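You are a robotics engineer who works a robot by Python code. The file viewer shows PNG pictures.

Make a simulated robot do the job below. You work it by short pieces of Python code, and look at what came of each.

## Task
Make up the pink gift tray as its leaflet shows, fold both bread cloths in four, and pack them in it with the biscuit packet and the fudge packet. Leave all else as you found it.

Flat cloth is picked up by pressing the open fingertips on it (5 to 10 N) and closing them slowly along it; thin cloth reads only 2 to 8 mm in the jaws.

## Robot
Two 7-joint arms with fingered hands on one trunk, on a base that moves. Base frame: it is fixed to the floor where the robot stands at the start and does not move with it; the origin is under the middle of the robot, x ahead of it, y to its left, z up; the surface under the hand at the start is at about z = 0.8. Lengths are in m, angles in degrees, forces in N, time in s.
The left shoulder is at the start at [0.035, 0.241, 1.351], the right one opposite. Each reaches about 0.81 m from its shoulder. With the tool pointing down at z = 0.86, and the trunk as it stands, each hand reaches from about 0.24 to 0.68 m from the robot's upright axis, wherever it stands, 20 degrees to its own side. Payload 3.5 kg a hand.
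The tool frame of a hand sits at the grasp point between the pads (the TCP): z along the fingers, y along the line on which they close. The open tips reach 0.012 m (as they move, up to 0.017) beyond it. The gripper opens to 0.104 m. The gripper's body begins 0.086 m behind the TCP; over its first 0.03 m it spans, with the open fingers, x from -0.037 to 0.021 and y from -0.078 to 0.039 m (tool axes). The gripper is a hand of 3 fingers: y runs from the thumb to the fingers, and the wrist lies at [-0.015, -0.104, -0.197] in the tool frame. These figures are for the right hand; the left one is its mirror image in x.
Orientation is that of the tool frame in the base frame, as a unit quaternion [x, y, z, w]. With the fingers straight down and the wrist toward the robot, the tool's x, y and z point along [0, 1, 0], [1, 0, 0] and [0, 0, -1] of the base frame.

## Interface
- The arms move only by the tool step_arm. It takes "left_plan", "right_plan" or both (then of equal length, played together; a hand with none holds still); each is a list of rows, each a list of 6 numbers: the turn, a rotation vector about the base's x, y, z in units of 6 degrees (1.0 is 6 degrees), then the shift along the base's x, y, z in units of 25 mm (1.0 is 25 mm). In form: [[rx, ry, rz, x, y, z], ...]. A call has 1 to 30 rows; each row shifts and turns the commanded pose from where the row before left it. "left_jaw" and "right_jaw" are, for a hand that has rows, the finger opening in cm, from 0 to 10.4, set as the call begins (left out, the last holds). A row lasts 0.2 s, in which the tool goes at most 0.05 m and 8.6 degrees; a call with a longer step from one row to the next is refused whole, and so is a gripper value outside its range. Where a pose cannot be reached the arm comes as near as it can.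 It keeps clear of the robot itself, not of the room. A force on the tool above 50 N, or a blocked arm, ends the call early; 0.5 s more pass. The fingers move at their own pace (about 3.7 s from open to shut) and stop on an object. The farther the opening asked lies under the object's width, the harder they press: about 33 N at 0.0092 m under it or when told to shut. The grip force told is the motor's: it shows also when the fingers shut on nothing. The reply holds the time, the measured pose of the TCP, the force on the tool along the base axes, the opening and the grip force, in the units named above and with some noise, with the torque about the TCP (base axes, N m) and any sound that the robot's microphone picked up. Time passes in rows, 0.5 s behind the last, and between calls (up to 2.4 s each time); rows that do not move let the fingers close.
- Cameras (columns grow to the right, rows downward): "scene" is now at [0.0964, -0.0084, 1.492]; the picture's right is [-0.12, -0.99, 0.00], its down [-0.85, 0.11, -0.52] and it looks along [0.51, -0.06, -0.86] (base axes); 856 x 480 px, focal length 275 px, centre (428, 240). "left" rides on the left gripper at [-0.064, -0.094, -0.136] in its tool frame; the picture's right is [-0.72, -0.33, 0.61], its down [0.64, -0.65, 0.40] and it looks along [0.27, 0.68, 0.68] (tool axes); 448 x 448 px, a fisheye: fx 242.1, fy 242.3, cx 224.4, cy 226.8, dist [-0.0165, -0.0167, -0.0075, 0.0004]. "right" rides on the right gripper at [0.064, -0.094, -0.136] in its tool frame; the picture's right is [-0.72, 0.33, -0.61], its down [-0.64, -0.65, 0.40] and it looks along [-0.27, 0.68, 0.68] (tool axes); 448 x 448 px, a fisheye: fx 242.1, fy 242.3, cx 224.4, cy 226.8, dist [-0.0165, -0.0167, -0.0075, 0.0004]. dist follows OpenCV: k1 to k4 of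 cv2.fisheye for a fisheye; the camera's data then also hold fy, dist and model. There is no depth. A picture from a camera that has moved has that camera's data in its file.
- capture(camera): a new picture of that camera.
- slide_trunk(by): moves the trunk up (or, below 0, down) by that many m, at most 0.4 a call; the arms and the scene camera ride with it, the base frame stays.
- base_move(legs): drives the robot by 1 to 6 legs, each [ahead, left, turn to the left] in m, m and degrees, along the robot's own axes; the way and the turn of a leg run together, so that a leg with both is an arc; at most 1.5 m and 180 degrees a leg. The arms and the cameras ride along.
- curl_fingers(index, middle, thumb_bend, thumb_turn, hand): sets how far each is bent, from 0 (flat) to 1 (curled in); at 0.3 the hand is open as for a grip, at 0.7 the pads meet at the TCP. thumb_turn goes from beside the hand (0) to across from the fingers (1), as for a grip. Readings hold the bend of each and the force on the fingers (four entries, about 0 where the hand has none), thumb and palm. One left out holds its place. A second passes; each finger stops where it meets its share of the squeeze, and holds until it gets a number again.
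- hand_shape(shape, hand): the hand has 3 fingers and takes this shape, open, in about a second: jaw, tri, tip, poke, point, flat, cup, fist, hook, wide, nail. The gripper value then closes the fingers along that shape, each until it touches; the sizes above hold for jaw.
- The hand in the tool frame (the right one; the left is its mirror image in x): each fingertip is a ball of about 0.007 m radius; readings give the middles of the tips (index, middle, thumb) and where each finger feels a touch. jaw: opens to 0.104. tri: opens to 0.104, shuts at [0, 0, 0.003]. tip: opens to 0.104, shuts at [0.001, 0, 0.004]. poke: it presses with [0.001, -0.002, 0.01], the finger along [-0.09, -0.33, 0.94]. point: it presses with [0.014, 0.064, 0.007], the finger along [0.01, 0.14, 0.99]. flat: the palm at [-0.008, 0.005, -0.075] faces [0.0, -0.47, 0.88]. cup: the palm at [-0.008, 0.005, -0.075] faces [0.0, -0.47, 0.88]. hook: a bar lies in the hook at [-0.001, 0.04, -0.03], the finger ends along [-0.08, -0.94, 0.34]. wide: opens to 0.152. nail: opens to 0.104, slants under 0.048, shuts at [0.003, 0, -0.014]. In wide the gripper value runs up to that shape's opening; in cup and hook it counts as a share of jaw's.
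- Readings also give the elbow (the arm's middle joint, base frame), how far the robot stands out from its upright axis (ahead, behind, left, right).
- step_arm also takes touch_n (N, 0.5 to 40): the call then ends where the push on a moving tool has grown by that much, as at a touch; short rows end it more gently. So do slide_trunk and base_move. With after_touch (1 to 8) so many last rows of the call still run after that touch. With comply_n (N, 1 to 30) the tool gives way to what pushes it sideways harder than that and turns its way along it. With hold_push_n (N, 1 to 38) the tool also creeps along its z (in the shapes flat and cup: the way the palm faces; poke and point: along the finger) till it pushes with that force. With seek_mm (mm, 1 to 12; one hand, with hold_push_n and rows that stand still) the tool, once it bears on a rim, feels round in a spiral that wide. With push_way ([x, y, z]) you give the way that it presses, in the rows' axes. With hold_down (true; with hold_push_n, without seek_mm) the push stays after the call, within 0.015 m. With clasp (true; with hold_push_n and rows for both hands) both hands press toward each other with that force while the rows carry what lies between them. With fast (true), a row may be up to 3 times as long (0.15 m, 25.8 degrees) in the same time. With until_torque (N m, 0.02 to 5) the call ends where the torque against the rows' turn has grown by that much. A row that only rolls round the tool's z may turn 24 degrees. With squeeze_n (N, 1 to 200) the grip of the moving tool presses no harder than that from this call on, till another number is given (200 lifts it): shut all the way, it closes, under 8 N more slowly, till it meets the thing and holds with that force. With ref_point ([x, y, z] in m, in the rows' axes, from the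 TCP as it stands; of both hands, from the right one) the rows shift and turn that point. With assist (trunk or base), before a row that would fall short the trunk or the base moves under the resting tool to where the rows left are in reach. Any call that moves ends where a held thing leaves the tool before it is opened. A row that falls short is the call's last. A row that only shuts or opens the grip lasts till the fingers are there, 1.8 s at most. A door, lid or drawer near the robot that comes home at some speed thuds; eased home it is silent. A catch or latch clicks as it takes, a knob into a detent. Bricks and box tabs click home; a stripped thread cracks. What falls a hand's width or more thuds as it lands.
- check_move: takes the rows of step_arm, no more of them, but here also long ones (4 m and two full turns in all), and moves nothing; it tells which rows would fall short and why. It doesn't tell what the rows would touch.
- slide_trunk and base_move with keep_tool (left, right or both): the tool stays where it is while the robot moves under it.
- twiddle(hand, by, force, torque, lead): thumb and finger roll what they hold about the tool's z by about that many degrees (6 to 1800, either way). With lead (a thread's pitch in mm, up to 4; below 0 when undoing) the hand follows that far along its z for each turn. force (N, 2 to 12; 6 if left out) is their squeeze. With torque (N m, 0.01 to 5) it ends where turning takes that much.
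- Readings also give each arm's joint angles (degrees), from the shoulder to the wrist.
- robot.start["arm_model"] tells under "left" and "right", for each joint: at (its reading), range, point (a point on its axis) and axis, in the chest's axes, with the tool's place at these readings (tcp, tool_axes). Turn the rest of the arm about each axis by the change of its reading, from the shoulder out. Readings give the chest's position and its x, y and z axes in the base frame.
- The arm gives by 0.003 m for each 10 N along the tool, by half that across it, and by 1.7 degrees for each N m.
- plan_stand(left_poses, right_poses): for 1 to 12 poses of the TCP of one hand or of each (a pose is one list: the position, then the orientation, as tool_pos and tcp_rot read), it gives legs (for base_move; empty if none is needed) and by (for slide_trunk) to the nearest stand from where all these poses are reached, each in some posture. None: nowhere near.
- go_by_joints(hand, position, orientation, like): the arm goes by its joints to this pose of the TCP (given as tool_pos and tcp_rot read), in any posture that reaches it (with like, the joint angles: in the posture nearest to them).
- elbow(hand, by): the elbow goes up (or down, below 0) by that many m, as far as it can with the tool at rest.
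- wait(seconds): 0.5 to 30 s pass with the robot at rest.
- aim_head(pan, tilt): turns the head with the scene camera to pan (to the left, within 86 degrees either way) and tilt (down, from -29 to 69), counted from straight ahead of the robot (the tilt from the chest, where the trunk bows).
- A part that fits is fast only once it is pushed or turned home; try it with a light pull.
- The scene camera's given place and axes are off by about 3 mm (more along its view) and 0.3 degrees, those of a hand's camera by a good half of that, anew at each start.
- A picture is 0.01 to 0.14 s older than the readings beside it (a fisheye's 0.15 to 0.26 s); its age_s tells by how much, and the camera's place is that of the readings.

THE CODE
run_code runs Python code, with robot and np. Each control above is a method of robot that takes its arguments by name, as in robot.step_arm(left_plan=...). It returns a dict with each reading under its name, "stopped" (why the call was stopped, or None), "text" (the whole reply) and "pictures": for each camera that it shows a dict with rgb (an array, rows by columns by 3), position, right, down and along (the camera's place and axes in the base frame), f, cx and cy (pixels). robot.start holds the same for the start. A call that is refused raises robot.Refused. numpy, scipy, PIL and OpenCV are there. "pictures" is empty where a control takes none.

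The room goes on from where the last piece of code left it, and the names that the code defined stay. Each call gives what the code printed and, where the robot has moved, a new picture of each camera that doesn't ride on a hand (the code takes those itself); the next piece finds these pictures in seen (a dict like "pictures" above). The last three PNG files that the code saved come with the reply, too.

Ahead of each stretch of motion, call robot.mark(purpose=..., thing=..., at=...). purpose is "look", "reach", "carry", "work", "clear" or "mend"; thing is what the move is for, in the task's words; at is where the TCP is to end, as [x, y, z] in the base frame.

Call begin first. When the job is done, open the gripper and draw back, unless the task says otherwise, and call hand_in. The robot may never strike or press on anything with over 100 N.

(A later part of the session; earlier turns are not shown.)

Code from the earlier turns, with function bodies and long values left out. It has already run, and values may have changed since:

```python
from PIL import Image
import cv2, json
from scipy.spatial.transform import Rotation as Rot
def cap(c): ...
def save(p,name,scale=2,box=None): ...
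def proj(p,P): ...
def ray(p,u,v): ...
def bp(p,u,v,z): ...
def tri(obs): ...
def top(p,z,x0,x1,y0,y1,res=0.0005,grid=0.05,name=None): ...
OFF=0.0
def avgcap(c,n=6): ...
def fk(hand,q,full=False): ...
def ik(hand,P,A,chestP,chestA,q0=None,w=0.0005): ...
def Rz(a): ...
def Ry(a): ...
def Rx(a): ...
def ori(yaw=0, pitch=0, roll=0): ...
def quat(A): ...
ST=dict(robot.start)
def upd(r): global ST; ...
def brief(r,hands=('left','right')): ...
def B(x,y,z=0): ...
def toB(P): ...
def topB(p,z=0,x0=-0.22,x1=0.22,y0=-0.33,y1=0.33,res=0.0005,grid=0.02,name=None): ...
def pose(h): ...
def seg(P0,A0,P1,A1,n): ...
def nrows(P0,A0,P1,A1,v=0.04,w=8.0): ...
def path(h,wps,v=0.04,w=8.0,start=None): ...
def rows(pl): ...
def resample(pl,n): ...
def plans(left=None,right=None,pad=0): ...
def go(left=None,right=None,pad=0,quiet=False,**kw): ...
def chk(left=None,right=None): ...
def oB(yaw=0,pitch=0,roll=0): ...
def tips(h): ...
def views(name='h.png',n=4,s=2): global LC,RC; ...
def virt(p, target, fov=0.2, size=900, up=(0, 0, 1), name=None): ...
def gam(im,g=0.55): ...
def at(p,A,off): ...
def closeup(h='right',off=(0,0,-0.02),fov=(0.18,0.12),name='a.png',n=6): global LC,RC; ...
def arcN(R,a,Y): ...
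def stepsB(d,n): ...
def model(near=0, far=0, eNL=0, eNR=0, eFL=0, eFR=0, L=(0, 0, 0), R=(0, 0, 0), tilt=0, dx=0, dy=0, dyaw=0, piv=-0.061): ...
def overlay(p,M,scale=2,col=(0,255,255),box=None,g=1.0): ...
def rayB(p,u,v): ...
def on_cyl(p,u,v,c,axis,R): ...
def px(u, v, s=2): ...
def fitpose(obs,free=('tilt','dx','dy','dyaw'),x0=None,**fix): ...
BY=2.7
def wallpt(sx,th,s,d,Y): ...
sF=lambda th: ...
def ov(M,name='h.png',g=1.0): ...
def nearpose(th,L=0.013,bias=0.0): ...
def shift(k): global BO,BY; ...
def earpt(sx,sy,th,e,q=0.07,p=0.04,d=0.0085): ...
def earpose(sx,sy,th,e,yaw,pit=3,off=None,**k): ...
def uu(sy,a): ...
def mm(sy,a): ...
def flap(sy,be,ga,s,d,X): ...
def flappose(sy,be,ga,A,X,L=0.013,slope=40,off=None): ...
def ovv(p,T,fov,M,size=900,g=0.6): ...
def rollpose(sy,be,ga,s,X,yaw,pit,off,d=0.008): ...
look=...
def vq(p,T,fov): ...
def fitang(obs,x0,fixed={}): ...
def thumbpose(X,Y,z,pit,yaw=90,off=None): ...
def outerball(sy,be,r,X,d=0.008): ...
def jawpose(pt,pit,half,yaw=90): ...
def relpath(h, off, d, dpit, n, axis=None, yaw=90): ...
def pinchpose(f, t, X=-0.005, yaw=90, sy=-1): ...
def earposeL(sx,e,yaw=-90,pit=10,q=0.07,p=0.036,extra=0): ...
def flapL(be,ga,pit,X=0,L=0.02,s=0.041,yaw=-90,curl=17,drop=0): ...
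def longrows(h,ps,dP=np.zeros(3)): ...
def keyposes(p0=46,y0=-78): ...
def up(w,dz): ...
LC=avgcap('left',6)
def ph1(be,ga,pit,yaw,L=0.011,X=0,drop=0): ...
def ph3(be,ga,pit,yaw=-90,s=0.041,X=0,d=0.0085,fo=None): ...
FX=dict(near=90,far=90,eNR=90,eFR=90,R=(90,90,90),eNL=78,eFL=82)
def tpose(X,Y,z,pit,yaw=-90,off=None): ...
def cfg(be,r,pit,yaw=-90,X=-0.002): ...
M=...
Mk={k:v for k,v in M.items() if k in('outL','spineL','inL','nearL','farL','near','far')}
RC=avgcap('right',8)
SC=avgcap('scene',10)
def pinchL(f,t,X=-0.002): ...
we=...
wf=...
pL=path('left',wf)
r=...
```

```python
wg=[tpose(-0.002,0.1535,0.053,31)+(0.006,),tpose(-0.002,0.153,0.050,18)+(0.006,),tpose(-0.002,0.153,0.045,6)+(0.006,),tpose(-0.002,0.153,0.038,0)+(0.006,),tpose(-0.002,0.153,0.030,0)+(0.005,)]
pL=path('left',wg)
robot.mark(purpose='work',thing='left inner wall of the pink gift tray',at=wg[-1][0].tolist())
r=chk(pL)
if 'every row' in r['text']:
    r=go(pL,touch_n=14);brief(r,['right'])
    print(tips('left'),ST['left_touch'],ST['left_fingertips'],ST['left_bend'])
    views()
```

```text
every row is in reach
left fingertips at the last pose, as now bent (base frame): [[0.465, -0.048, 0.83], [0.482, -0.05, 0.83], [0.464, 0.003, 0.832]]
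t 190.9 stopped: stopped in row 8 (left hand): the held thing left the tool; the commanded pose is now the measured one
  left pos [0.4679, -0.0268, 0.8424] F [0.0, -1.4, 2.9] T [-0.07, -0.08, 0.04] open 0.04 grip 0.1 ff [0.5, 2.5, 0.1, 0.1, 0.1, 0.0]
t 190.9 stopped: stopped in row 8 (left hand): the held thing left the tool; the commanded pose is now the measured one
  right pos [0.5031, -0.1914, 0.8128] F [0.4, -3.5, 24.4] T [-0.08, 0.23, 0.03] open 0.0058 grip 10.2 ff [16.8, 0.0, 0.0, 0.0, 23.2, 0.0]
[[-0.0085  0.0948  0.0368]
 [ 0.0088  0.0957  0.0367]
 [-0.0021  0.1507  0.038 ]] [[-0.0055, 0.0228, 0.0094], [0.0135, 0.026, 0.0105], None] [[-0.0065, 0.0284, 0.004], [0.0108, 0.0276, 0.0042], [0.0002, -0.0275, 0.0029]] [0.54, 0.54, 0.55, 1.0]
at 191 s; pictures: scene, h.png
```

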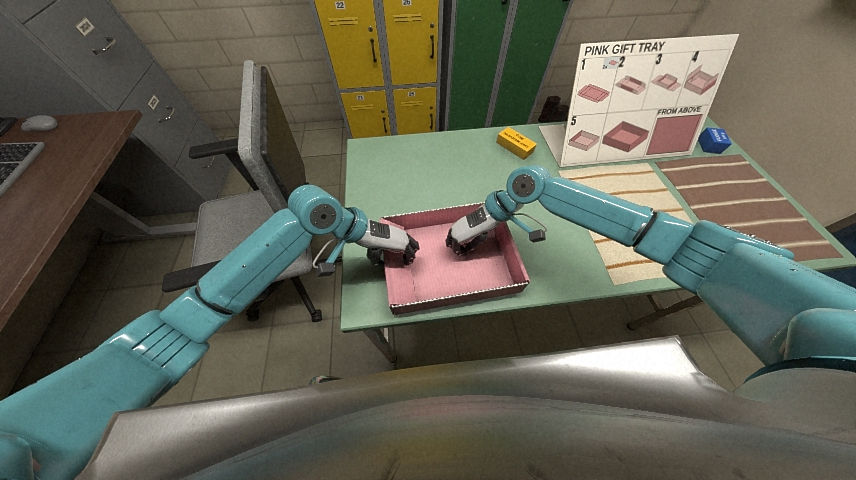

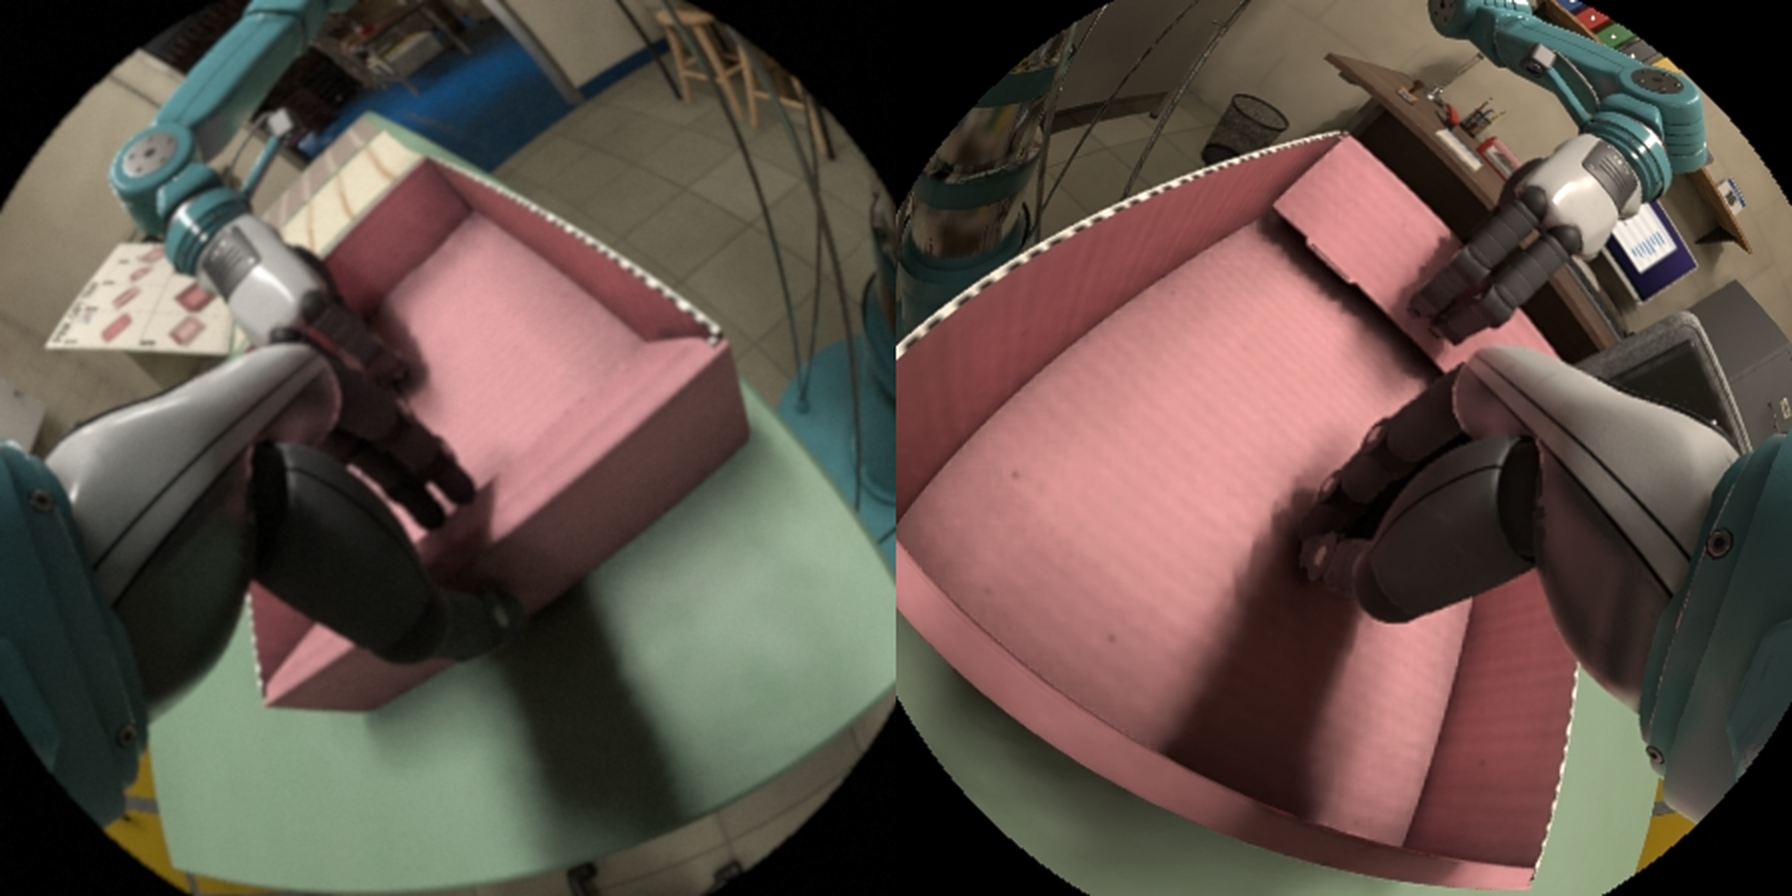

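```python
w=pinchL((0.1145,0.0235),(0.151,0.0245))
pL=path('left',[pinchL((0.104,0.030),(0.151,0.030))+(0.004,),w+(0.003,)])
robot.mark(purpose='work',thing='left inner wall of the pink gift tray',at=w[0].tolist())
r=chk(pL)
if 'every row' in r['text']:
    r=go(pL,left_jaw=2.4,squeeze_n=12);brief(r,['right'])
    print(tips('left'),ST['left_touch'],ST['left_fingertips'],ST['left_bend'])
    look(None,1,'a.png')
```

```text
every row is in reach
left fingertips at the last pose, as now bent (base frame): [[0.465, -0.045, 0.824], [0.482, -0.043, 0.823], [0.464, 0.011, 0.826]]
t 193.2 stopped: stopped in row 6 (left hand): the held thing left the tool; the commanded pose is now the measured one
  left pos [0.4674, -0.0195, 0.8311] F [0.4, -2.7, 2.9] T [-0.05, -0.02, 0.02] open 0.0325 grip 4.9 ff [3.3, 0.6, 0.0, 0.0, 0.3, 0.0]
t 193.2 stopped: stopped in row 6 (left hand): the held thing left the tool; the commanded pose is now the measured one
  right pos [0.5031, -0.1914, 0.8128] F [0.1, -3.1, 24.5] T [-0.09, 0.2, 0.01] open 0.0058 grip 9.7 ff [16.9, 0.1, 0.0, 0.0, 23.0, 0.0]
[[-0.0076  0.1078  0.0246]
 [ 0.0092  0.1044  0.0254]
 [-0.0014  0.1496  0.0281]] [[-0.006, 0.0187, 0.0063], [0.0112, 0.0189, 0.007], [0.0, -0.0117, 0.0019]] [[-0.0058, 0.0229, 0.0045], [0.011, 0.0262, 0.0036], [0.0003, -0.019, 0.002]] [0.58, 0.57, 0.59, 1.0]
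at 193 s; pictures: scene, a.png
```

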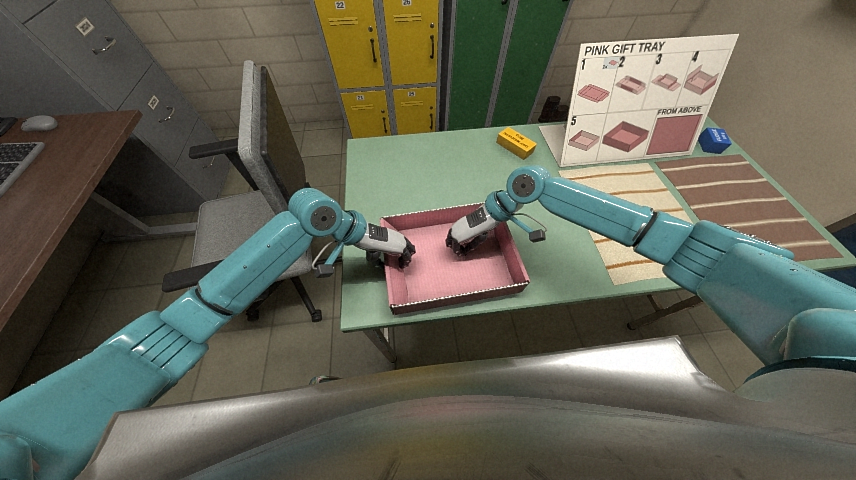

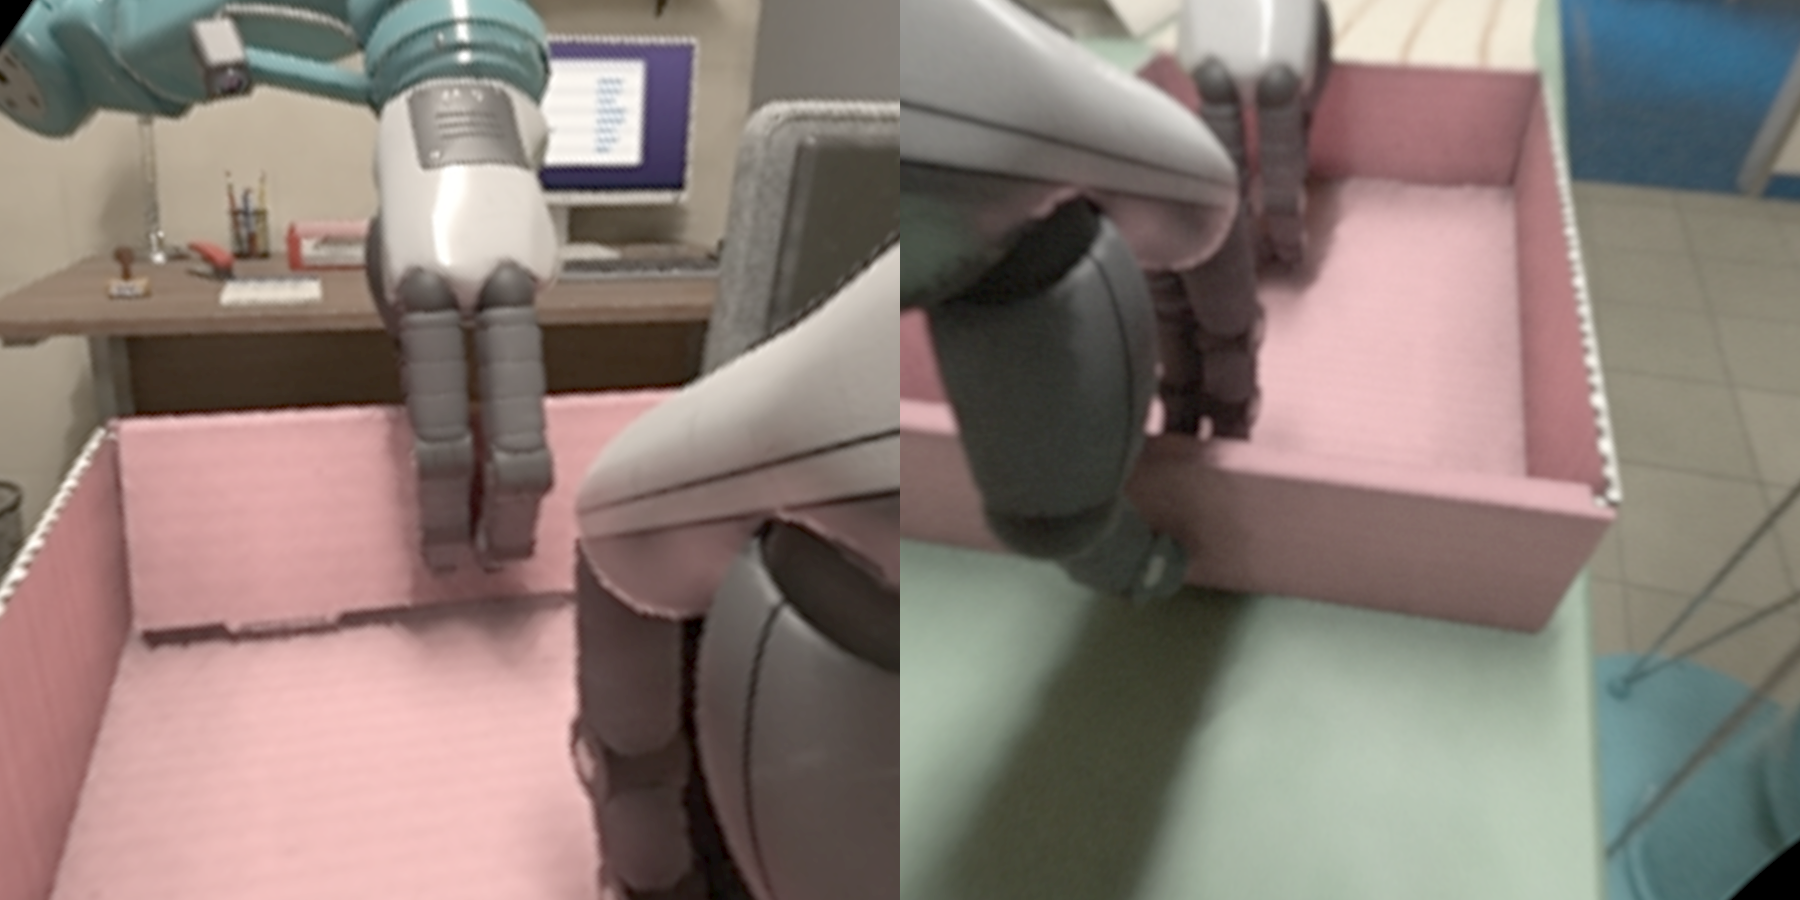

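```python
A=oB(-90,15);w=(at(B(-0.002,0.1385,0.027),A,np.array([0,0,0.003])),A)
P0,A0=pose('left');pL=[(P0,A0)]+seg(P0,A0,w[0],w[1],8)
robot.mark(purpose='work',thing='left inner wall of the pink gift tray',at=w[0].tolist())
r=chk(pL)
if 'every row' in r['text']:
    r=go(pL,left_jaw=0,squeeze_n=33,pad=2);brief(r,['right'])
    print(tips('left'),ST['left_touch'],ST['left_fingertips'],ST['left_bend'])
    look(None,1,'a.png')
```

```text
every row is in reach
left fingertips at the last pose, as now bent (base frame): [[0.463, -0.033, 0.833], [0.48, -0.032, 0.833], [0.464, 0.009, 0.824]]
t 195.8 stopped: None
  left pos [0.4654, -0.0113, 0.8297] F [1.7, -5.8, -0.5] T [0.09, 0.06, -0.06] open 0.0215 grip 20.5 ff [9.7, 5.7, 0.0, 0.0, 11.7, 0.0]
  >> left_mean force: [1.59, -6.24, -0.63]
  >> right_mean force: [-0.5, 0.51, 23.67]
t 195.8 stopped: None
  right pos [0.5028, -0.1895, 0.8128] F [-0.3, 0.7, 23.8] T [0.0, 0.21, -0.02] open 0.0058 grip 10.2 ff [21.6, 0.0, 0.1, 0.0, 17.3, 0.1]
  >> left_mean force: [1.59, -6.24, -0.63]
  >> right_mean force: [-0.5, 0.51, 23.67]
[[-0.0091  0.1187  0.029 ]
 [ 0.0081  0.1188  0.0286]
 [-0.0027  0.1491  0.0246]] [[-0.0062, 0.0157, 0.0052], [0.011, 0.0158, 0.0043], [0.0001, -0.0057, 0.0016]] [[-0.0064, 0.0198, 0.0044], [0.0108, 0.0195, 0.0048], [-0.0001, -0.0108, 0.0009]] [0.6, 0.6, 0.64, 1.0]
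at 196 s; pictures: scene, a.png
```

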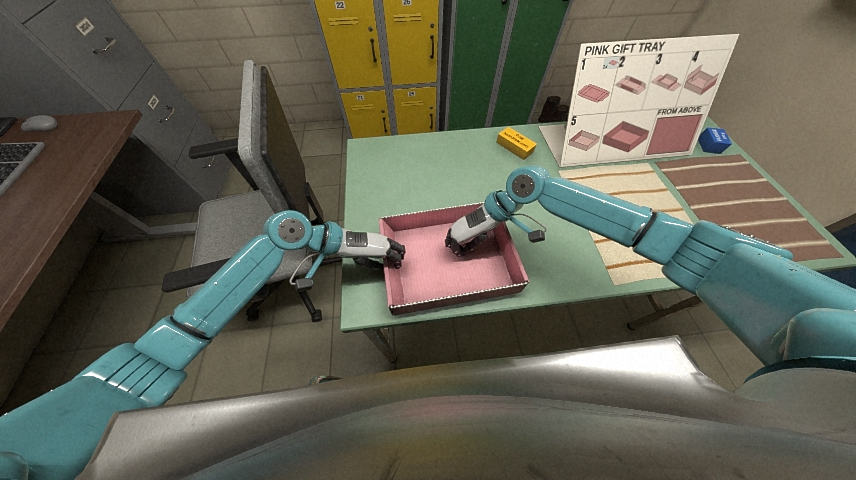

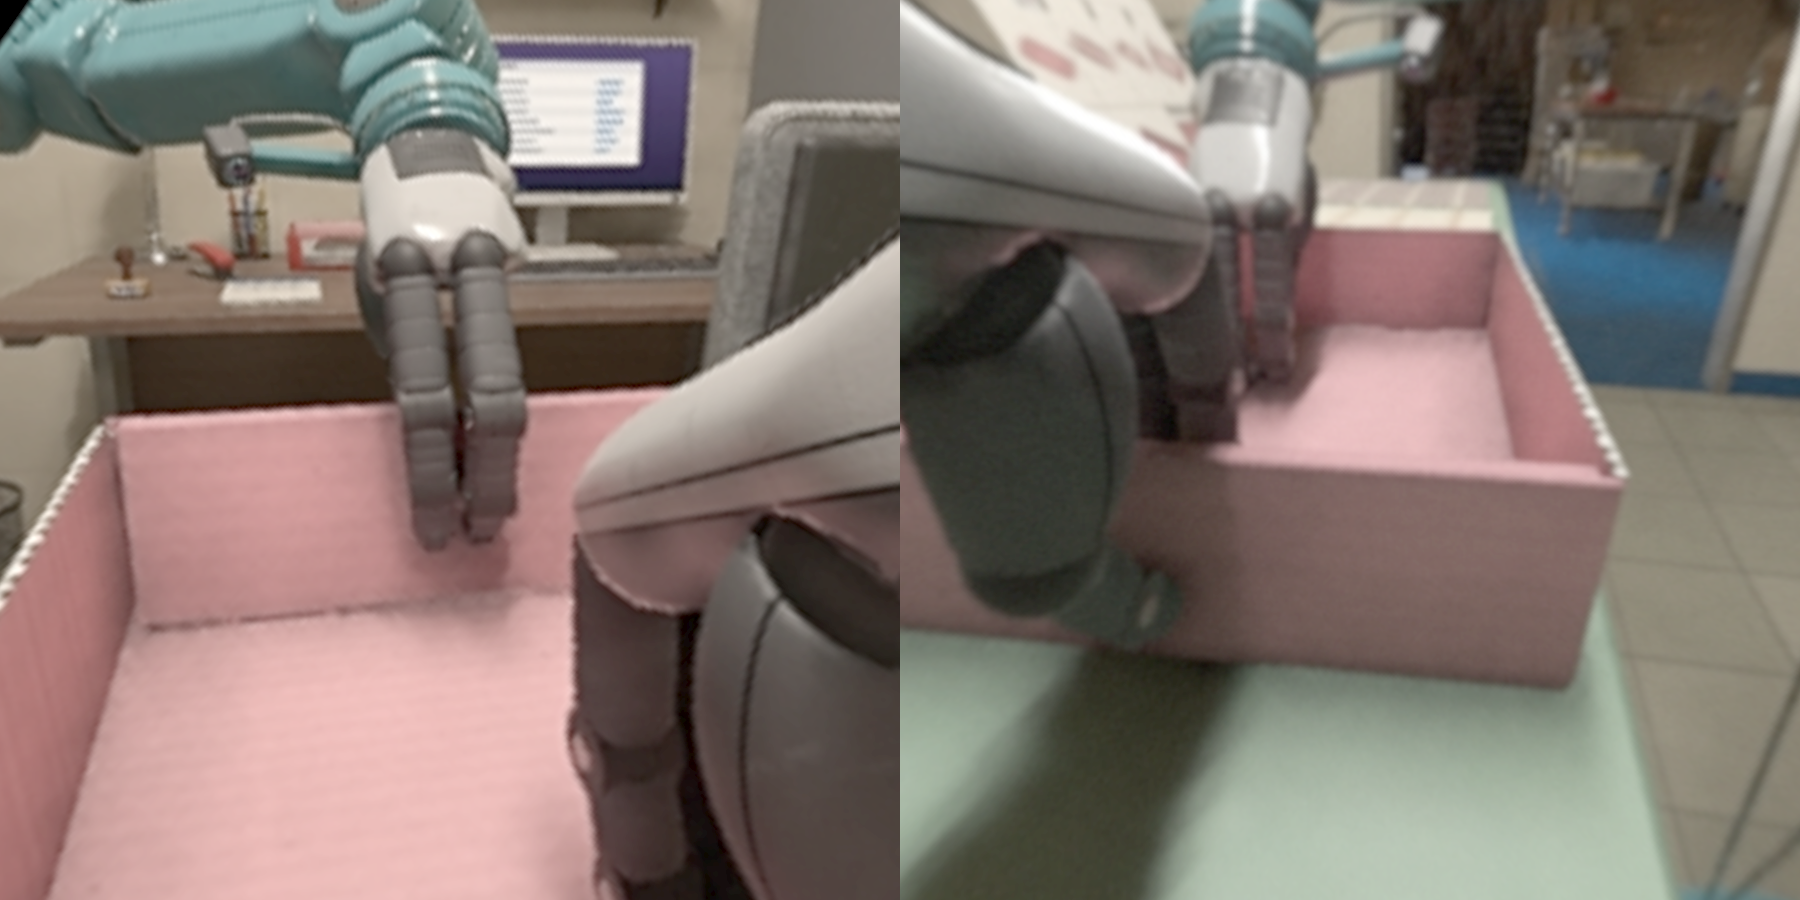

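```python
def relL(off,d,dpit,n):
    P,A=pose('left');p=P+A@np.array(off);ax=Rz(BY-90)@np.array([0,-1.,0]);out=[(P,A)]
    for k in range(1,n+1):
        A1=Rot.from_rotvec(ax*np.radians(dpit*k/n)).as_matrix()@A
        out.append((at(p+Rz(BY)@np.array(d,float)*k/n,A1,off),A1))
    return out
pL=relL((0,0.004,0.003),(0,0.0005,0.003),9,5)
robot.mark(purpose='work',thing='left inner wall of the pink gift tray',at=pL[-1][0].tolist())
r=chk(pL)
if 'every row' in r['text']:
    r=go(pL,pad=2);brief(r,['right'])
    print(tips('left'),ST['left_touch'],ST['left_fingertips'],ST['left_bend'])
    look(None,1,'a.png')
```

```text
every row is in reach
left fingertips at the last pose, as now bent (base frame): [[0.463, -0.029, 0.837], [0.48, -0.027, 0.837], [0.465, 0.001, 0.827]]
t 197.7 stopped: None
  left pos [0.4661, -0.0088, 0.8287] F [3.7, -2.9, -1.3] T [0.17, 0.16, -0.04] open 0.0186 grip 33.4 ff [17.3, 6.6, 0.0, 0.1, 22.4, 0.1]
  >> left_mean force: [2.48, -4.42, -1.52]
  >> right_mean force: [-0.78, 0.05, 24.24]
t 197.7 stopped: None
  right pos [0.5027, -0.1894, 0.8128] F [-1.0, -0.2, 24.6] T [-0.03, 0.2, -0.02] open 0.0058 grip 9.5 ff [20.9, 0.1, 0.0, 0.1, 18.7, 0.1]
  >> left_mean force: [2.48, -4.42, -1.52]
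  >> right_mean force: [-0.78, 0.05, 24.24]
[[-0.0106  0.128   0.0301]
 [ 0.0083  0.1267  0.031 ]
 [-0.0032  0.1487  0.0234]] [[-0.009, 0.0103, 0.0017], [0.0102, 0.011, 0.0004], [-0.0008, -0.0043, 0.0015]] [[-0.0089, 0.0134, 0.0026], [0.01, 0.0149, 0.0023], [-0.0015, -0.0083, 0.0006]] [0.65, 0.65, 0.65, 1.0]
at 198 s; pictures: scene, a.png
```

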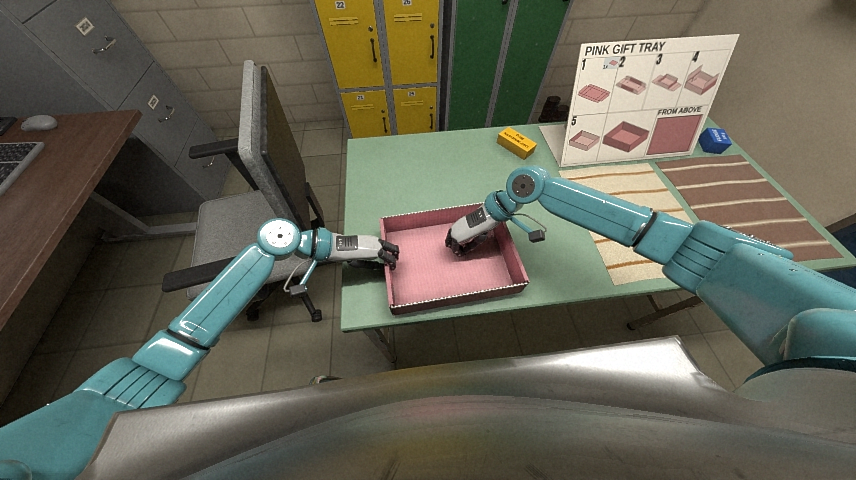

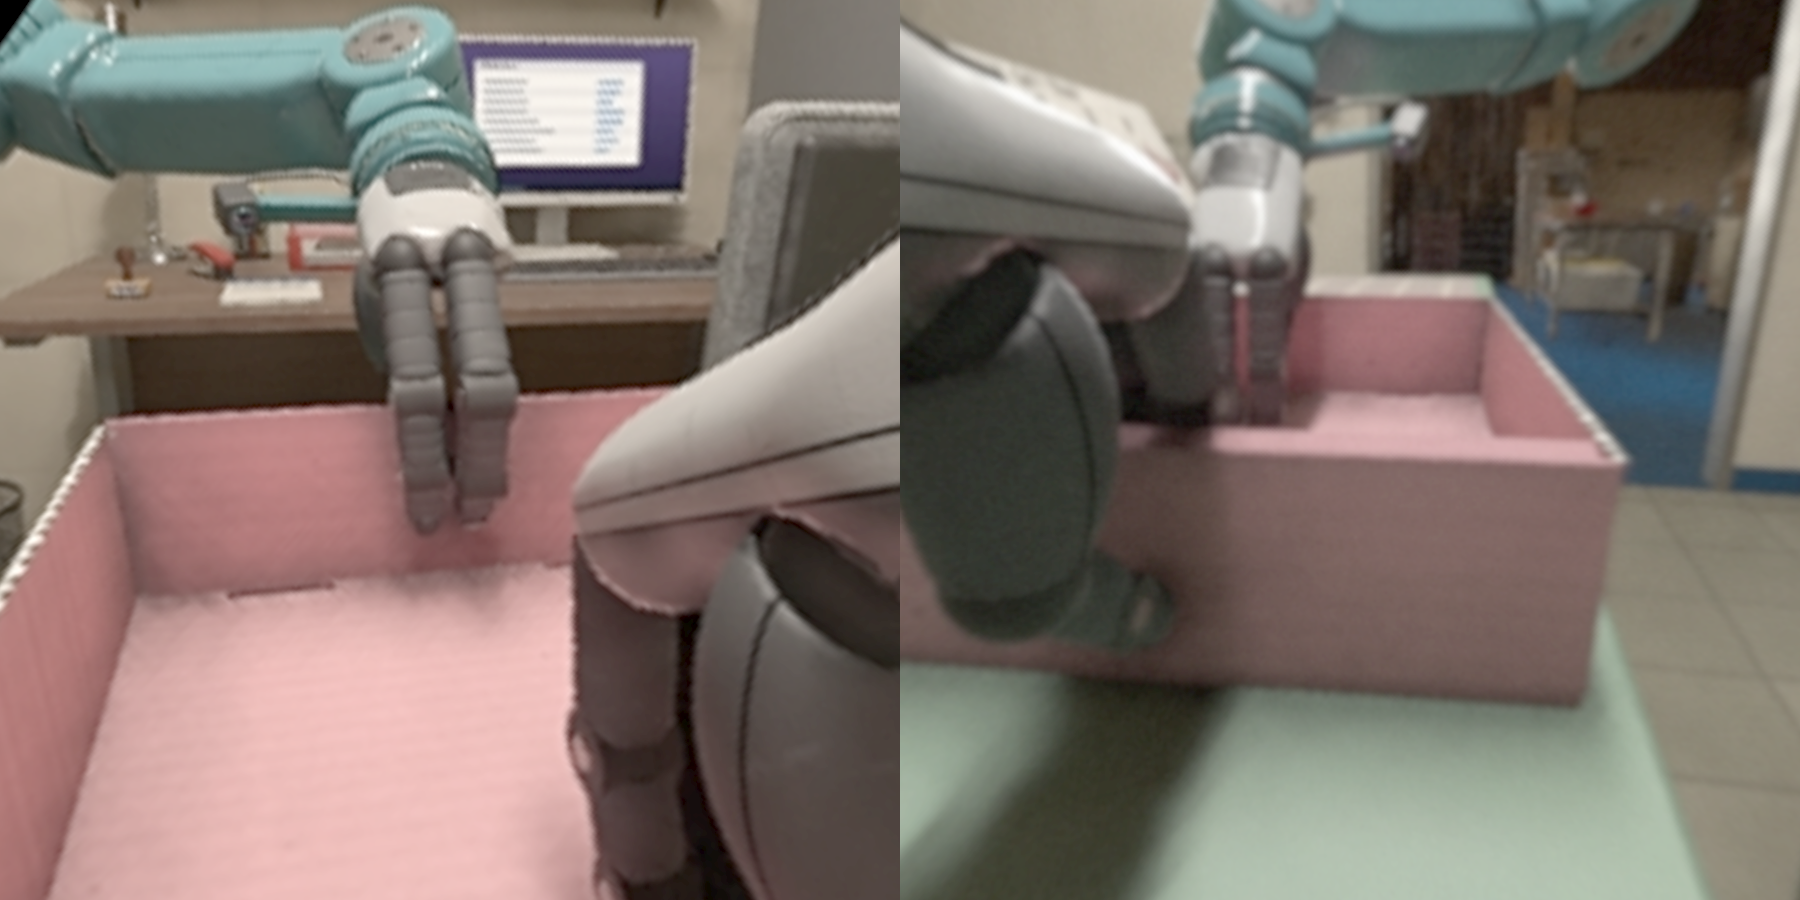

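```python
pL=relL((0,0.003,0.002),(0,0,-0.003),-22,6)
robot.mark(purpose='work',thing='left inner wall of the pink gift tray',at=pL[-1][0].tolist())
r=chk(pL)
if 'every row' in r['text']:
    r=go(pL,left_jaw=0,squeeze_n=22,hold_push_n=12,push_way=[0,0,-1],pad=3);brief(r,['right'])
    print(tips('left'),ST['left_touch'],ST['left_fingertips'],ST['left_bend'])
    look(None,1,'a.png')
```

```text
every row is in reach
left fingertips at the last pose, as now bent (base frame): [[0.46, -0.021, 0.828], [0.479, -0.02, 0.829], [0.464, -0.002, 0.831]]
t 200.1 stopped: None
  left pos [0.4665, -0.01, 0.8279] F [-3.7, 3.2, 12.1] T [-0.07, -0.02, 0.03] open 0.0128 grip 22.0 ff [11.8, 4.3, 0.0, 0.0, 20.0, 0.0]
  >> left_mean force: [-3.77, 3.46, 12.69]
  >> right_mean force: [0.92, -0.24, 23.16]
  >> heard: click, click
t 200.1 stopped: None
  right pos [0.5027, -0.1896, 0.8128] F [1.0, -0.2, 23.0] T [-0.01, 0.18, -0.02] open 0.0058 grip 10.2 ff [20.3, 0.0, 0.0, 0.0, 17.8, 0.0]
  >> left_mean force: [-3.77, 3.46, 12.69]
  >> right_mean force: [0.92, -0.24, 23.16]
  >> heard: click, click
[[-0.0082  0.13    0.0245]
 [ 0.0085  0.1291  0.0246]
 [-0.0027  0.1481  0.0245]] [[-0.0072, 0.005, 0.0012], [0.0102, 0.0056, 0.0018], [-0.0011, -0.0038, 0.0009]] [[-0.0067, 0.01, 0.0024], [0.01, 0.0108, 0.0024], [-0.0013, -0.0081, 0.0015]] [0.7, 0.69, 0.66, 1.0]
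at 200 s; pictures: scene, a.png
```

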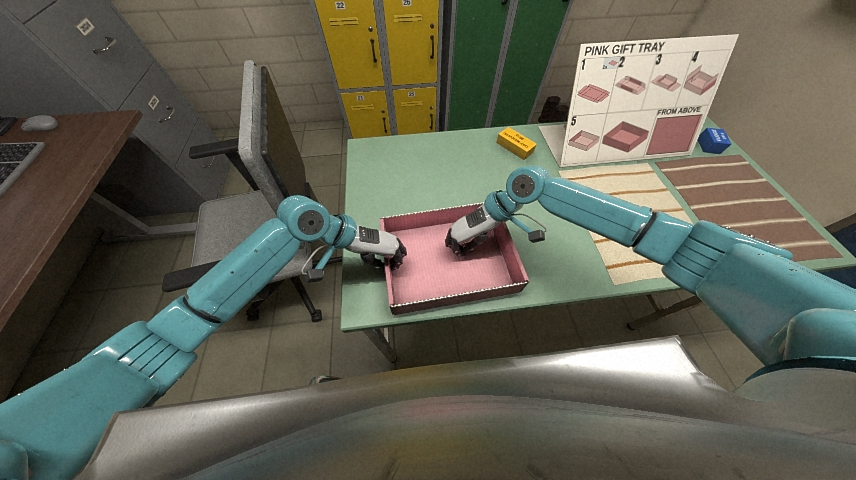

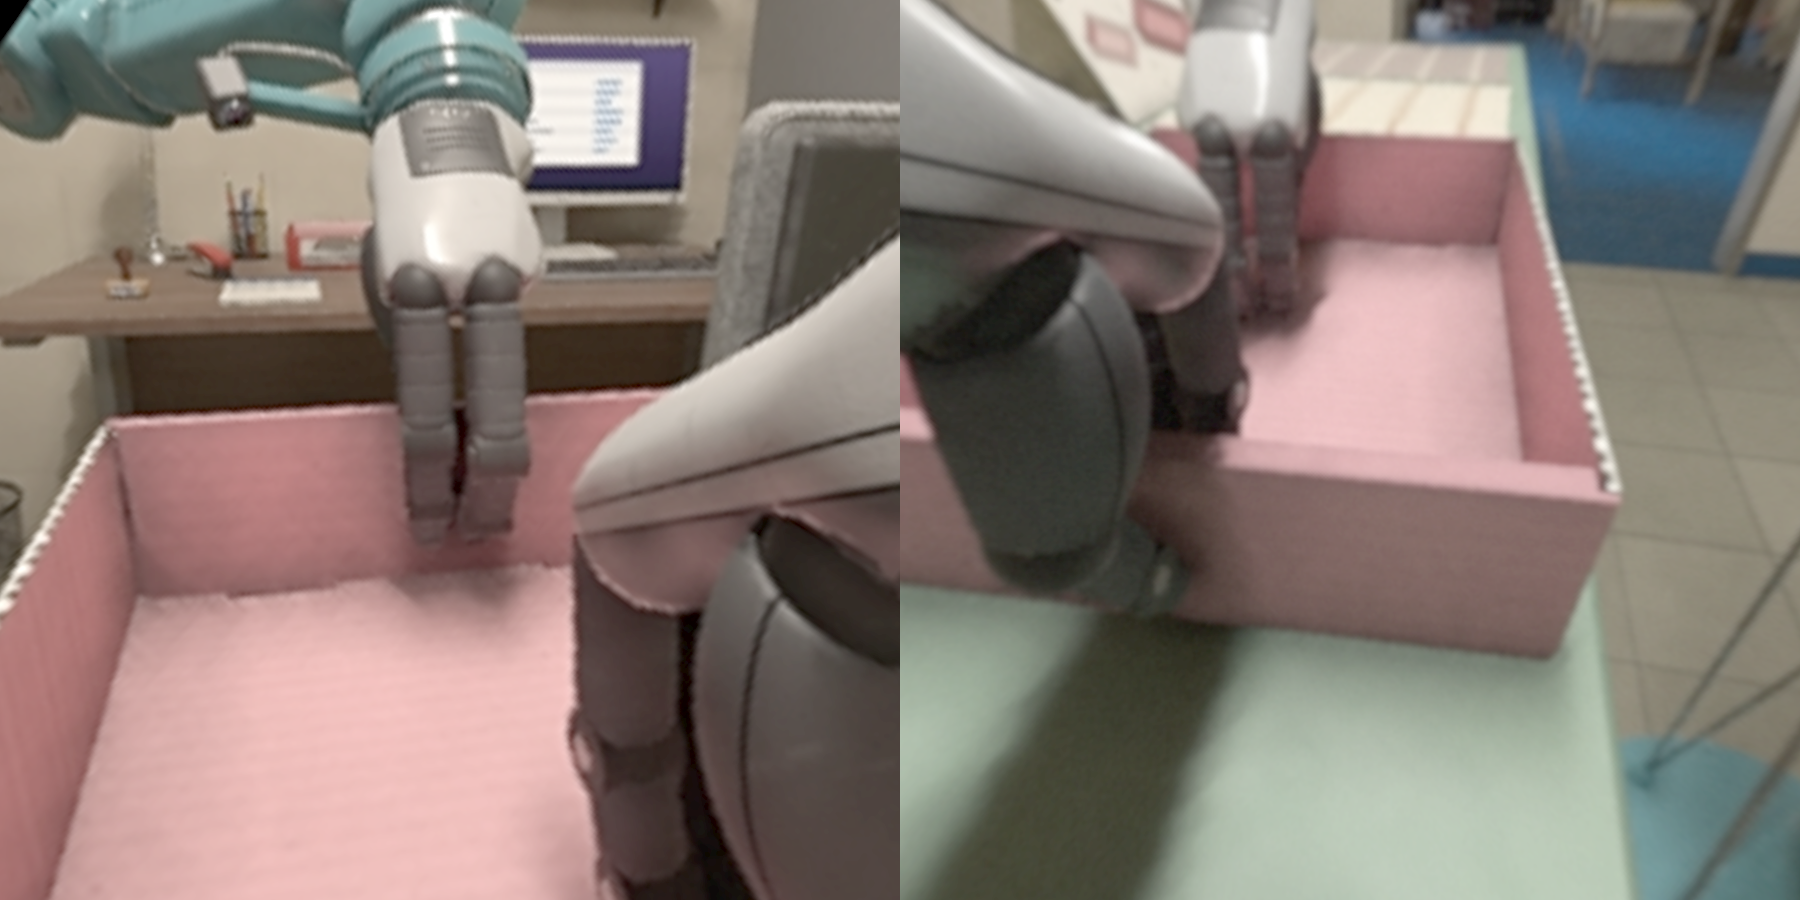

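```python
SC=avgcap('scene',10)
top(SC,0.803,0.3,1.05,-1.2,-0.25,0.0008,0.05,'a.png')
def oH(yaw,pit=0,roll=0,hd=3.3): return ori(yaw+hd,pit,roll)
bx,by,bh=ST['robot x, y, heading']
far=[np.array([0.742,-0.535,0.81]),np.array([0.757,-0.765,0.81])];near=[np.array([0.425,-0.552,0.815]),np.array([0.44,-0.782,0.815])]
for tx,dz in((0.15,0),(0.17,0),(0.19,0),(0.15,-0.06),(0.17,-0.06)):
    dP=np.array([bx-tx,by-(-0.68),-dz]);kw={}
    for h,i,yw in(('left',0,-90),('right',1,90)):
        mid=(far[i]+near[i])/2+[0,0,0.13]
        kw[h+'_plan']=longrows(h,[(pose(h)[0]+[0,0,0.1]-dP,pose(h)[1]),(far[i],oH(yw)),(mid,oH(yw)),(near[i],oH(yw))],dP)
    r=robot.check_move(**kw);print(tx,dz,r['text'].split('fingertips')[0][:500])
```

```text
0.15 0 left hand would fall short: row 2 (row 2: the arm is stretched; short by 0.04 m and 1.0 degrees; another posture of the arm reaches the last pose; with assist the robot looks for a place from which the rows are in reach)
right hand would fall short: row 2 (row 2: the arm is stretched; short by 0.039 m and 1.0 degrees; another posture of the arm reaches the last pose; with assist the robot looks for a place from which the rows are in reach)
left 
0.17 0 left hand would fall short: row 2 (row 2: the arm is stretched; short by 0.021 m and 0.0 degrees; another posture of the arm reaches the last pose; with assist the robot looks for a place from which the rows are in reach)
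right hand would fall short: row 2 (row 2: the arm is stretched; short by 0.02 m and 0.0 degrees; another posture of the arm reaches the last pose; with assist the robot looks for a place from which the rows are in reach)
left 
0.19 0 every row is in reach
left 
0.15 -0.06 left hand would fall short: row 2 (row 2: the arm is stretched; short by 0.017 m and 0.0 degrees; another posture of the arm reaches the last pose; with assist the robot looks for a place from which the rows are in reach)
right hand would fall short: row 2 (row 2: the arm is stretched; short by 0.016 m and 0.0 degrees; another posture of the arm reaches the last pose; with assist the robot looks for a place from which the rows are in reach)
left 
0.17 -0.06 every row is in reach
left
at 200 s; pictures: scene, a.png
```

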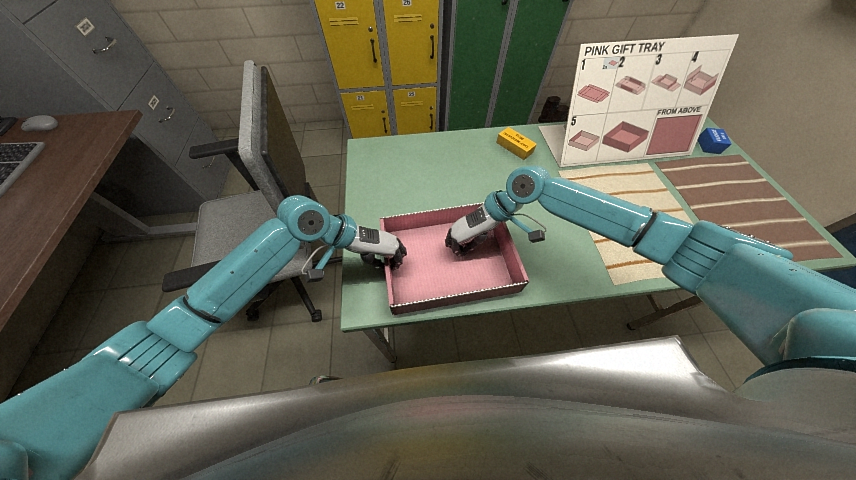

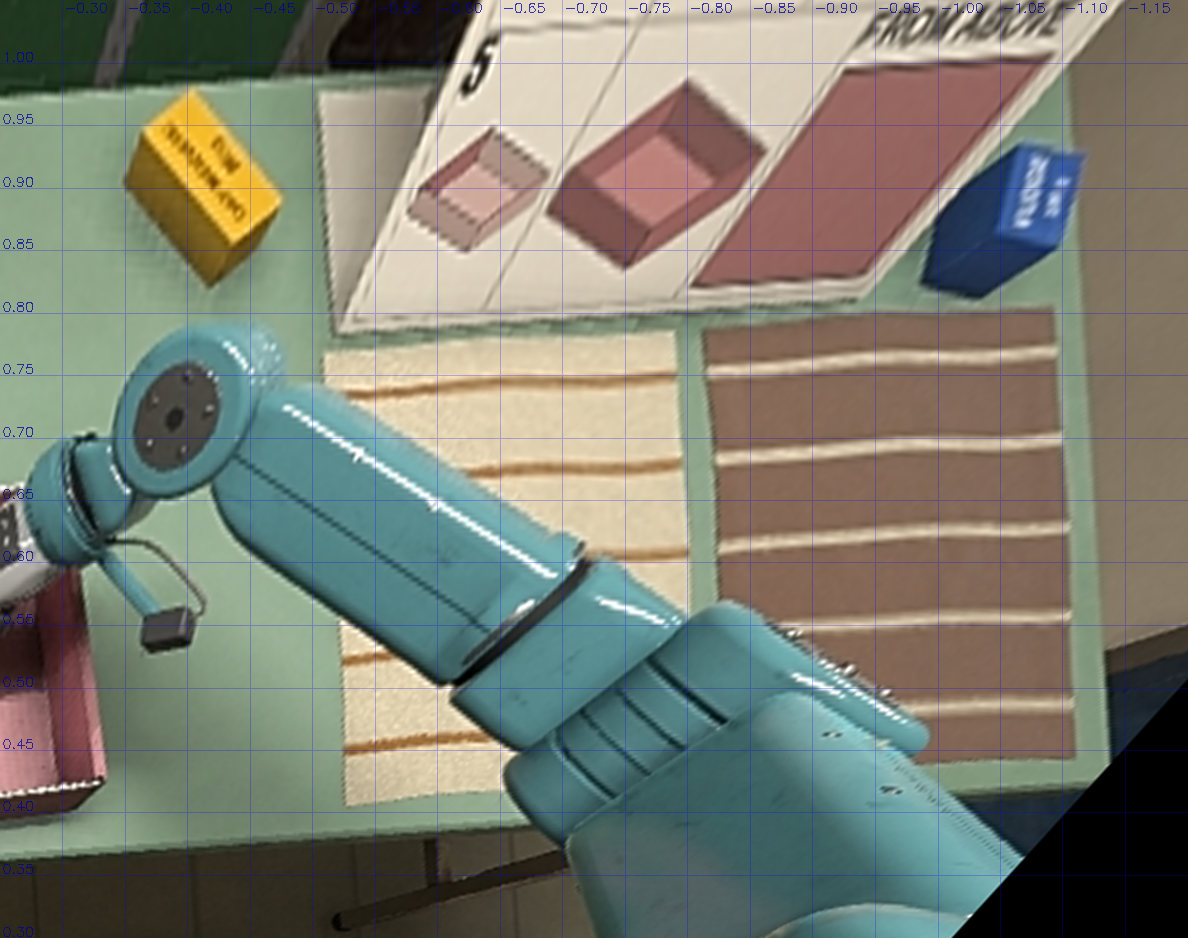

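```python
PL,AL=pose('left');PR,AR=pose('right')
bx,by,bh=ST['robot x, y, heading']
def Rb(a,l,z): 
    bx,by,bh=ST['robot x, y, heading'];return np.array([bx,by,0])+Rz(bh)@np.array([a,l,z])
L1=Rb(0.43,0.115,0.93);R1=Rb(0.44,-0.115,0.93)
pL=[(PL,AL),(PL+[0,0,0.002],AL),(PL+[0,0,0.003],AL)]+path('left',[(PL+[0,0,0.055],AL,0.02),(L1,oH(-80),0.022)],start=(PL+[0,0,0.003],AL))[1:]
pR=[(PR,AR),(PR+[0,0,0.003],AR),(PR+[0,0,0.008],AR)]+path('right',[(PR+[0,0,0.07],AR,0.022),(R1,oH(80),0.022)],start=(PR+[0,0,0.008],AR))[1:]
robot.mark(purpose='clear',thing='pink gift tray',at=L1.tolist())
r=chk(pL,pR)
if 'every row' in r['text']:
    r=go(pL,pR,left_jaw=4.0,right_jaw=4.0,squeeze_n=200)
    views()
    bx,by,bh=ST['robot x, y, heading']
    for nm,c in(('a.png',LC),('b.png',RC)):
        # view of the robot's own trunk on the upright plane through its axis, square to the line of sight
        d=np.array([bx,by,0])-c['position'];d[2]=0;d/=np.linalg.norm(d);s=np.cross(d,[0,0,1])
        us=np.arange(-0.35,0.35,0.001);zs=np.arange(1.25,0.1,-0.001);U,Z=np.meshgrid(us,zs)
        W=np.array([bx,by,0])+U[...,None]*s+Z[...,None]*np.array([0,0,1.])
        uv=proj(c,W).astype(np.float32);im=gam(cv2.remap(c['rgb'],uv[...,0]-OFF,uv[...,1]-OFF,cv2.INTER_CUBIC),0.6).copy()
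        for z in np.arange(0.2,1.25,0.1): k=int((1.25-z)/0.001);cv2.line(im,(0,k),(700,k),(0,0,255),1);cv2.putText(im,'%.1f'%z,(2,k-2),0,0.5,(255,255,0),1)
        for u in np.arange(-0.3,0.31,0.1): k=int((u+0.35)/0.001);cv2.line(im,(k,0),(k,1150),(0,0,255),1)
        Image.fromarray(im).save(nm)
```

```text
every row is in reach
left fingertips at the last pose, as now bent (base frame): [[0.496, 0.04, 0.921], [0.513, 0.043, 0.921], [0.498, 0.059, 0.922]]
right fingertips at the last pose, as now bent (base frame): [[0.518, -0.177, 0.916], [0.535, -0.178, 0.916], [0.523, -0.185, 0.918]]
t 202.4 stopped: None
  left pos [0.5018, 0.0512, 0.923] F [-0.4, -0.8, -0.4] T [0.08, -0.07, 0.02] open 0.04 grip 0.1 ff [0.0, 0.0, 0.0, 0.0, 0.1, 0.0]
  right pos [0.5237, -0.1813, 0.9189] F [0.0, -0.4, -0.4] T [0.07, 0.02, -0.03] open 0.0409 grip 0.0 ff [0.1, 0.0, 0.0, 0.1, 0.1, 0.1]
at 202 s; pictures: scene, h.png, a.png, b.png
```

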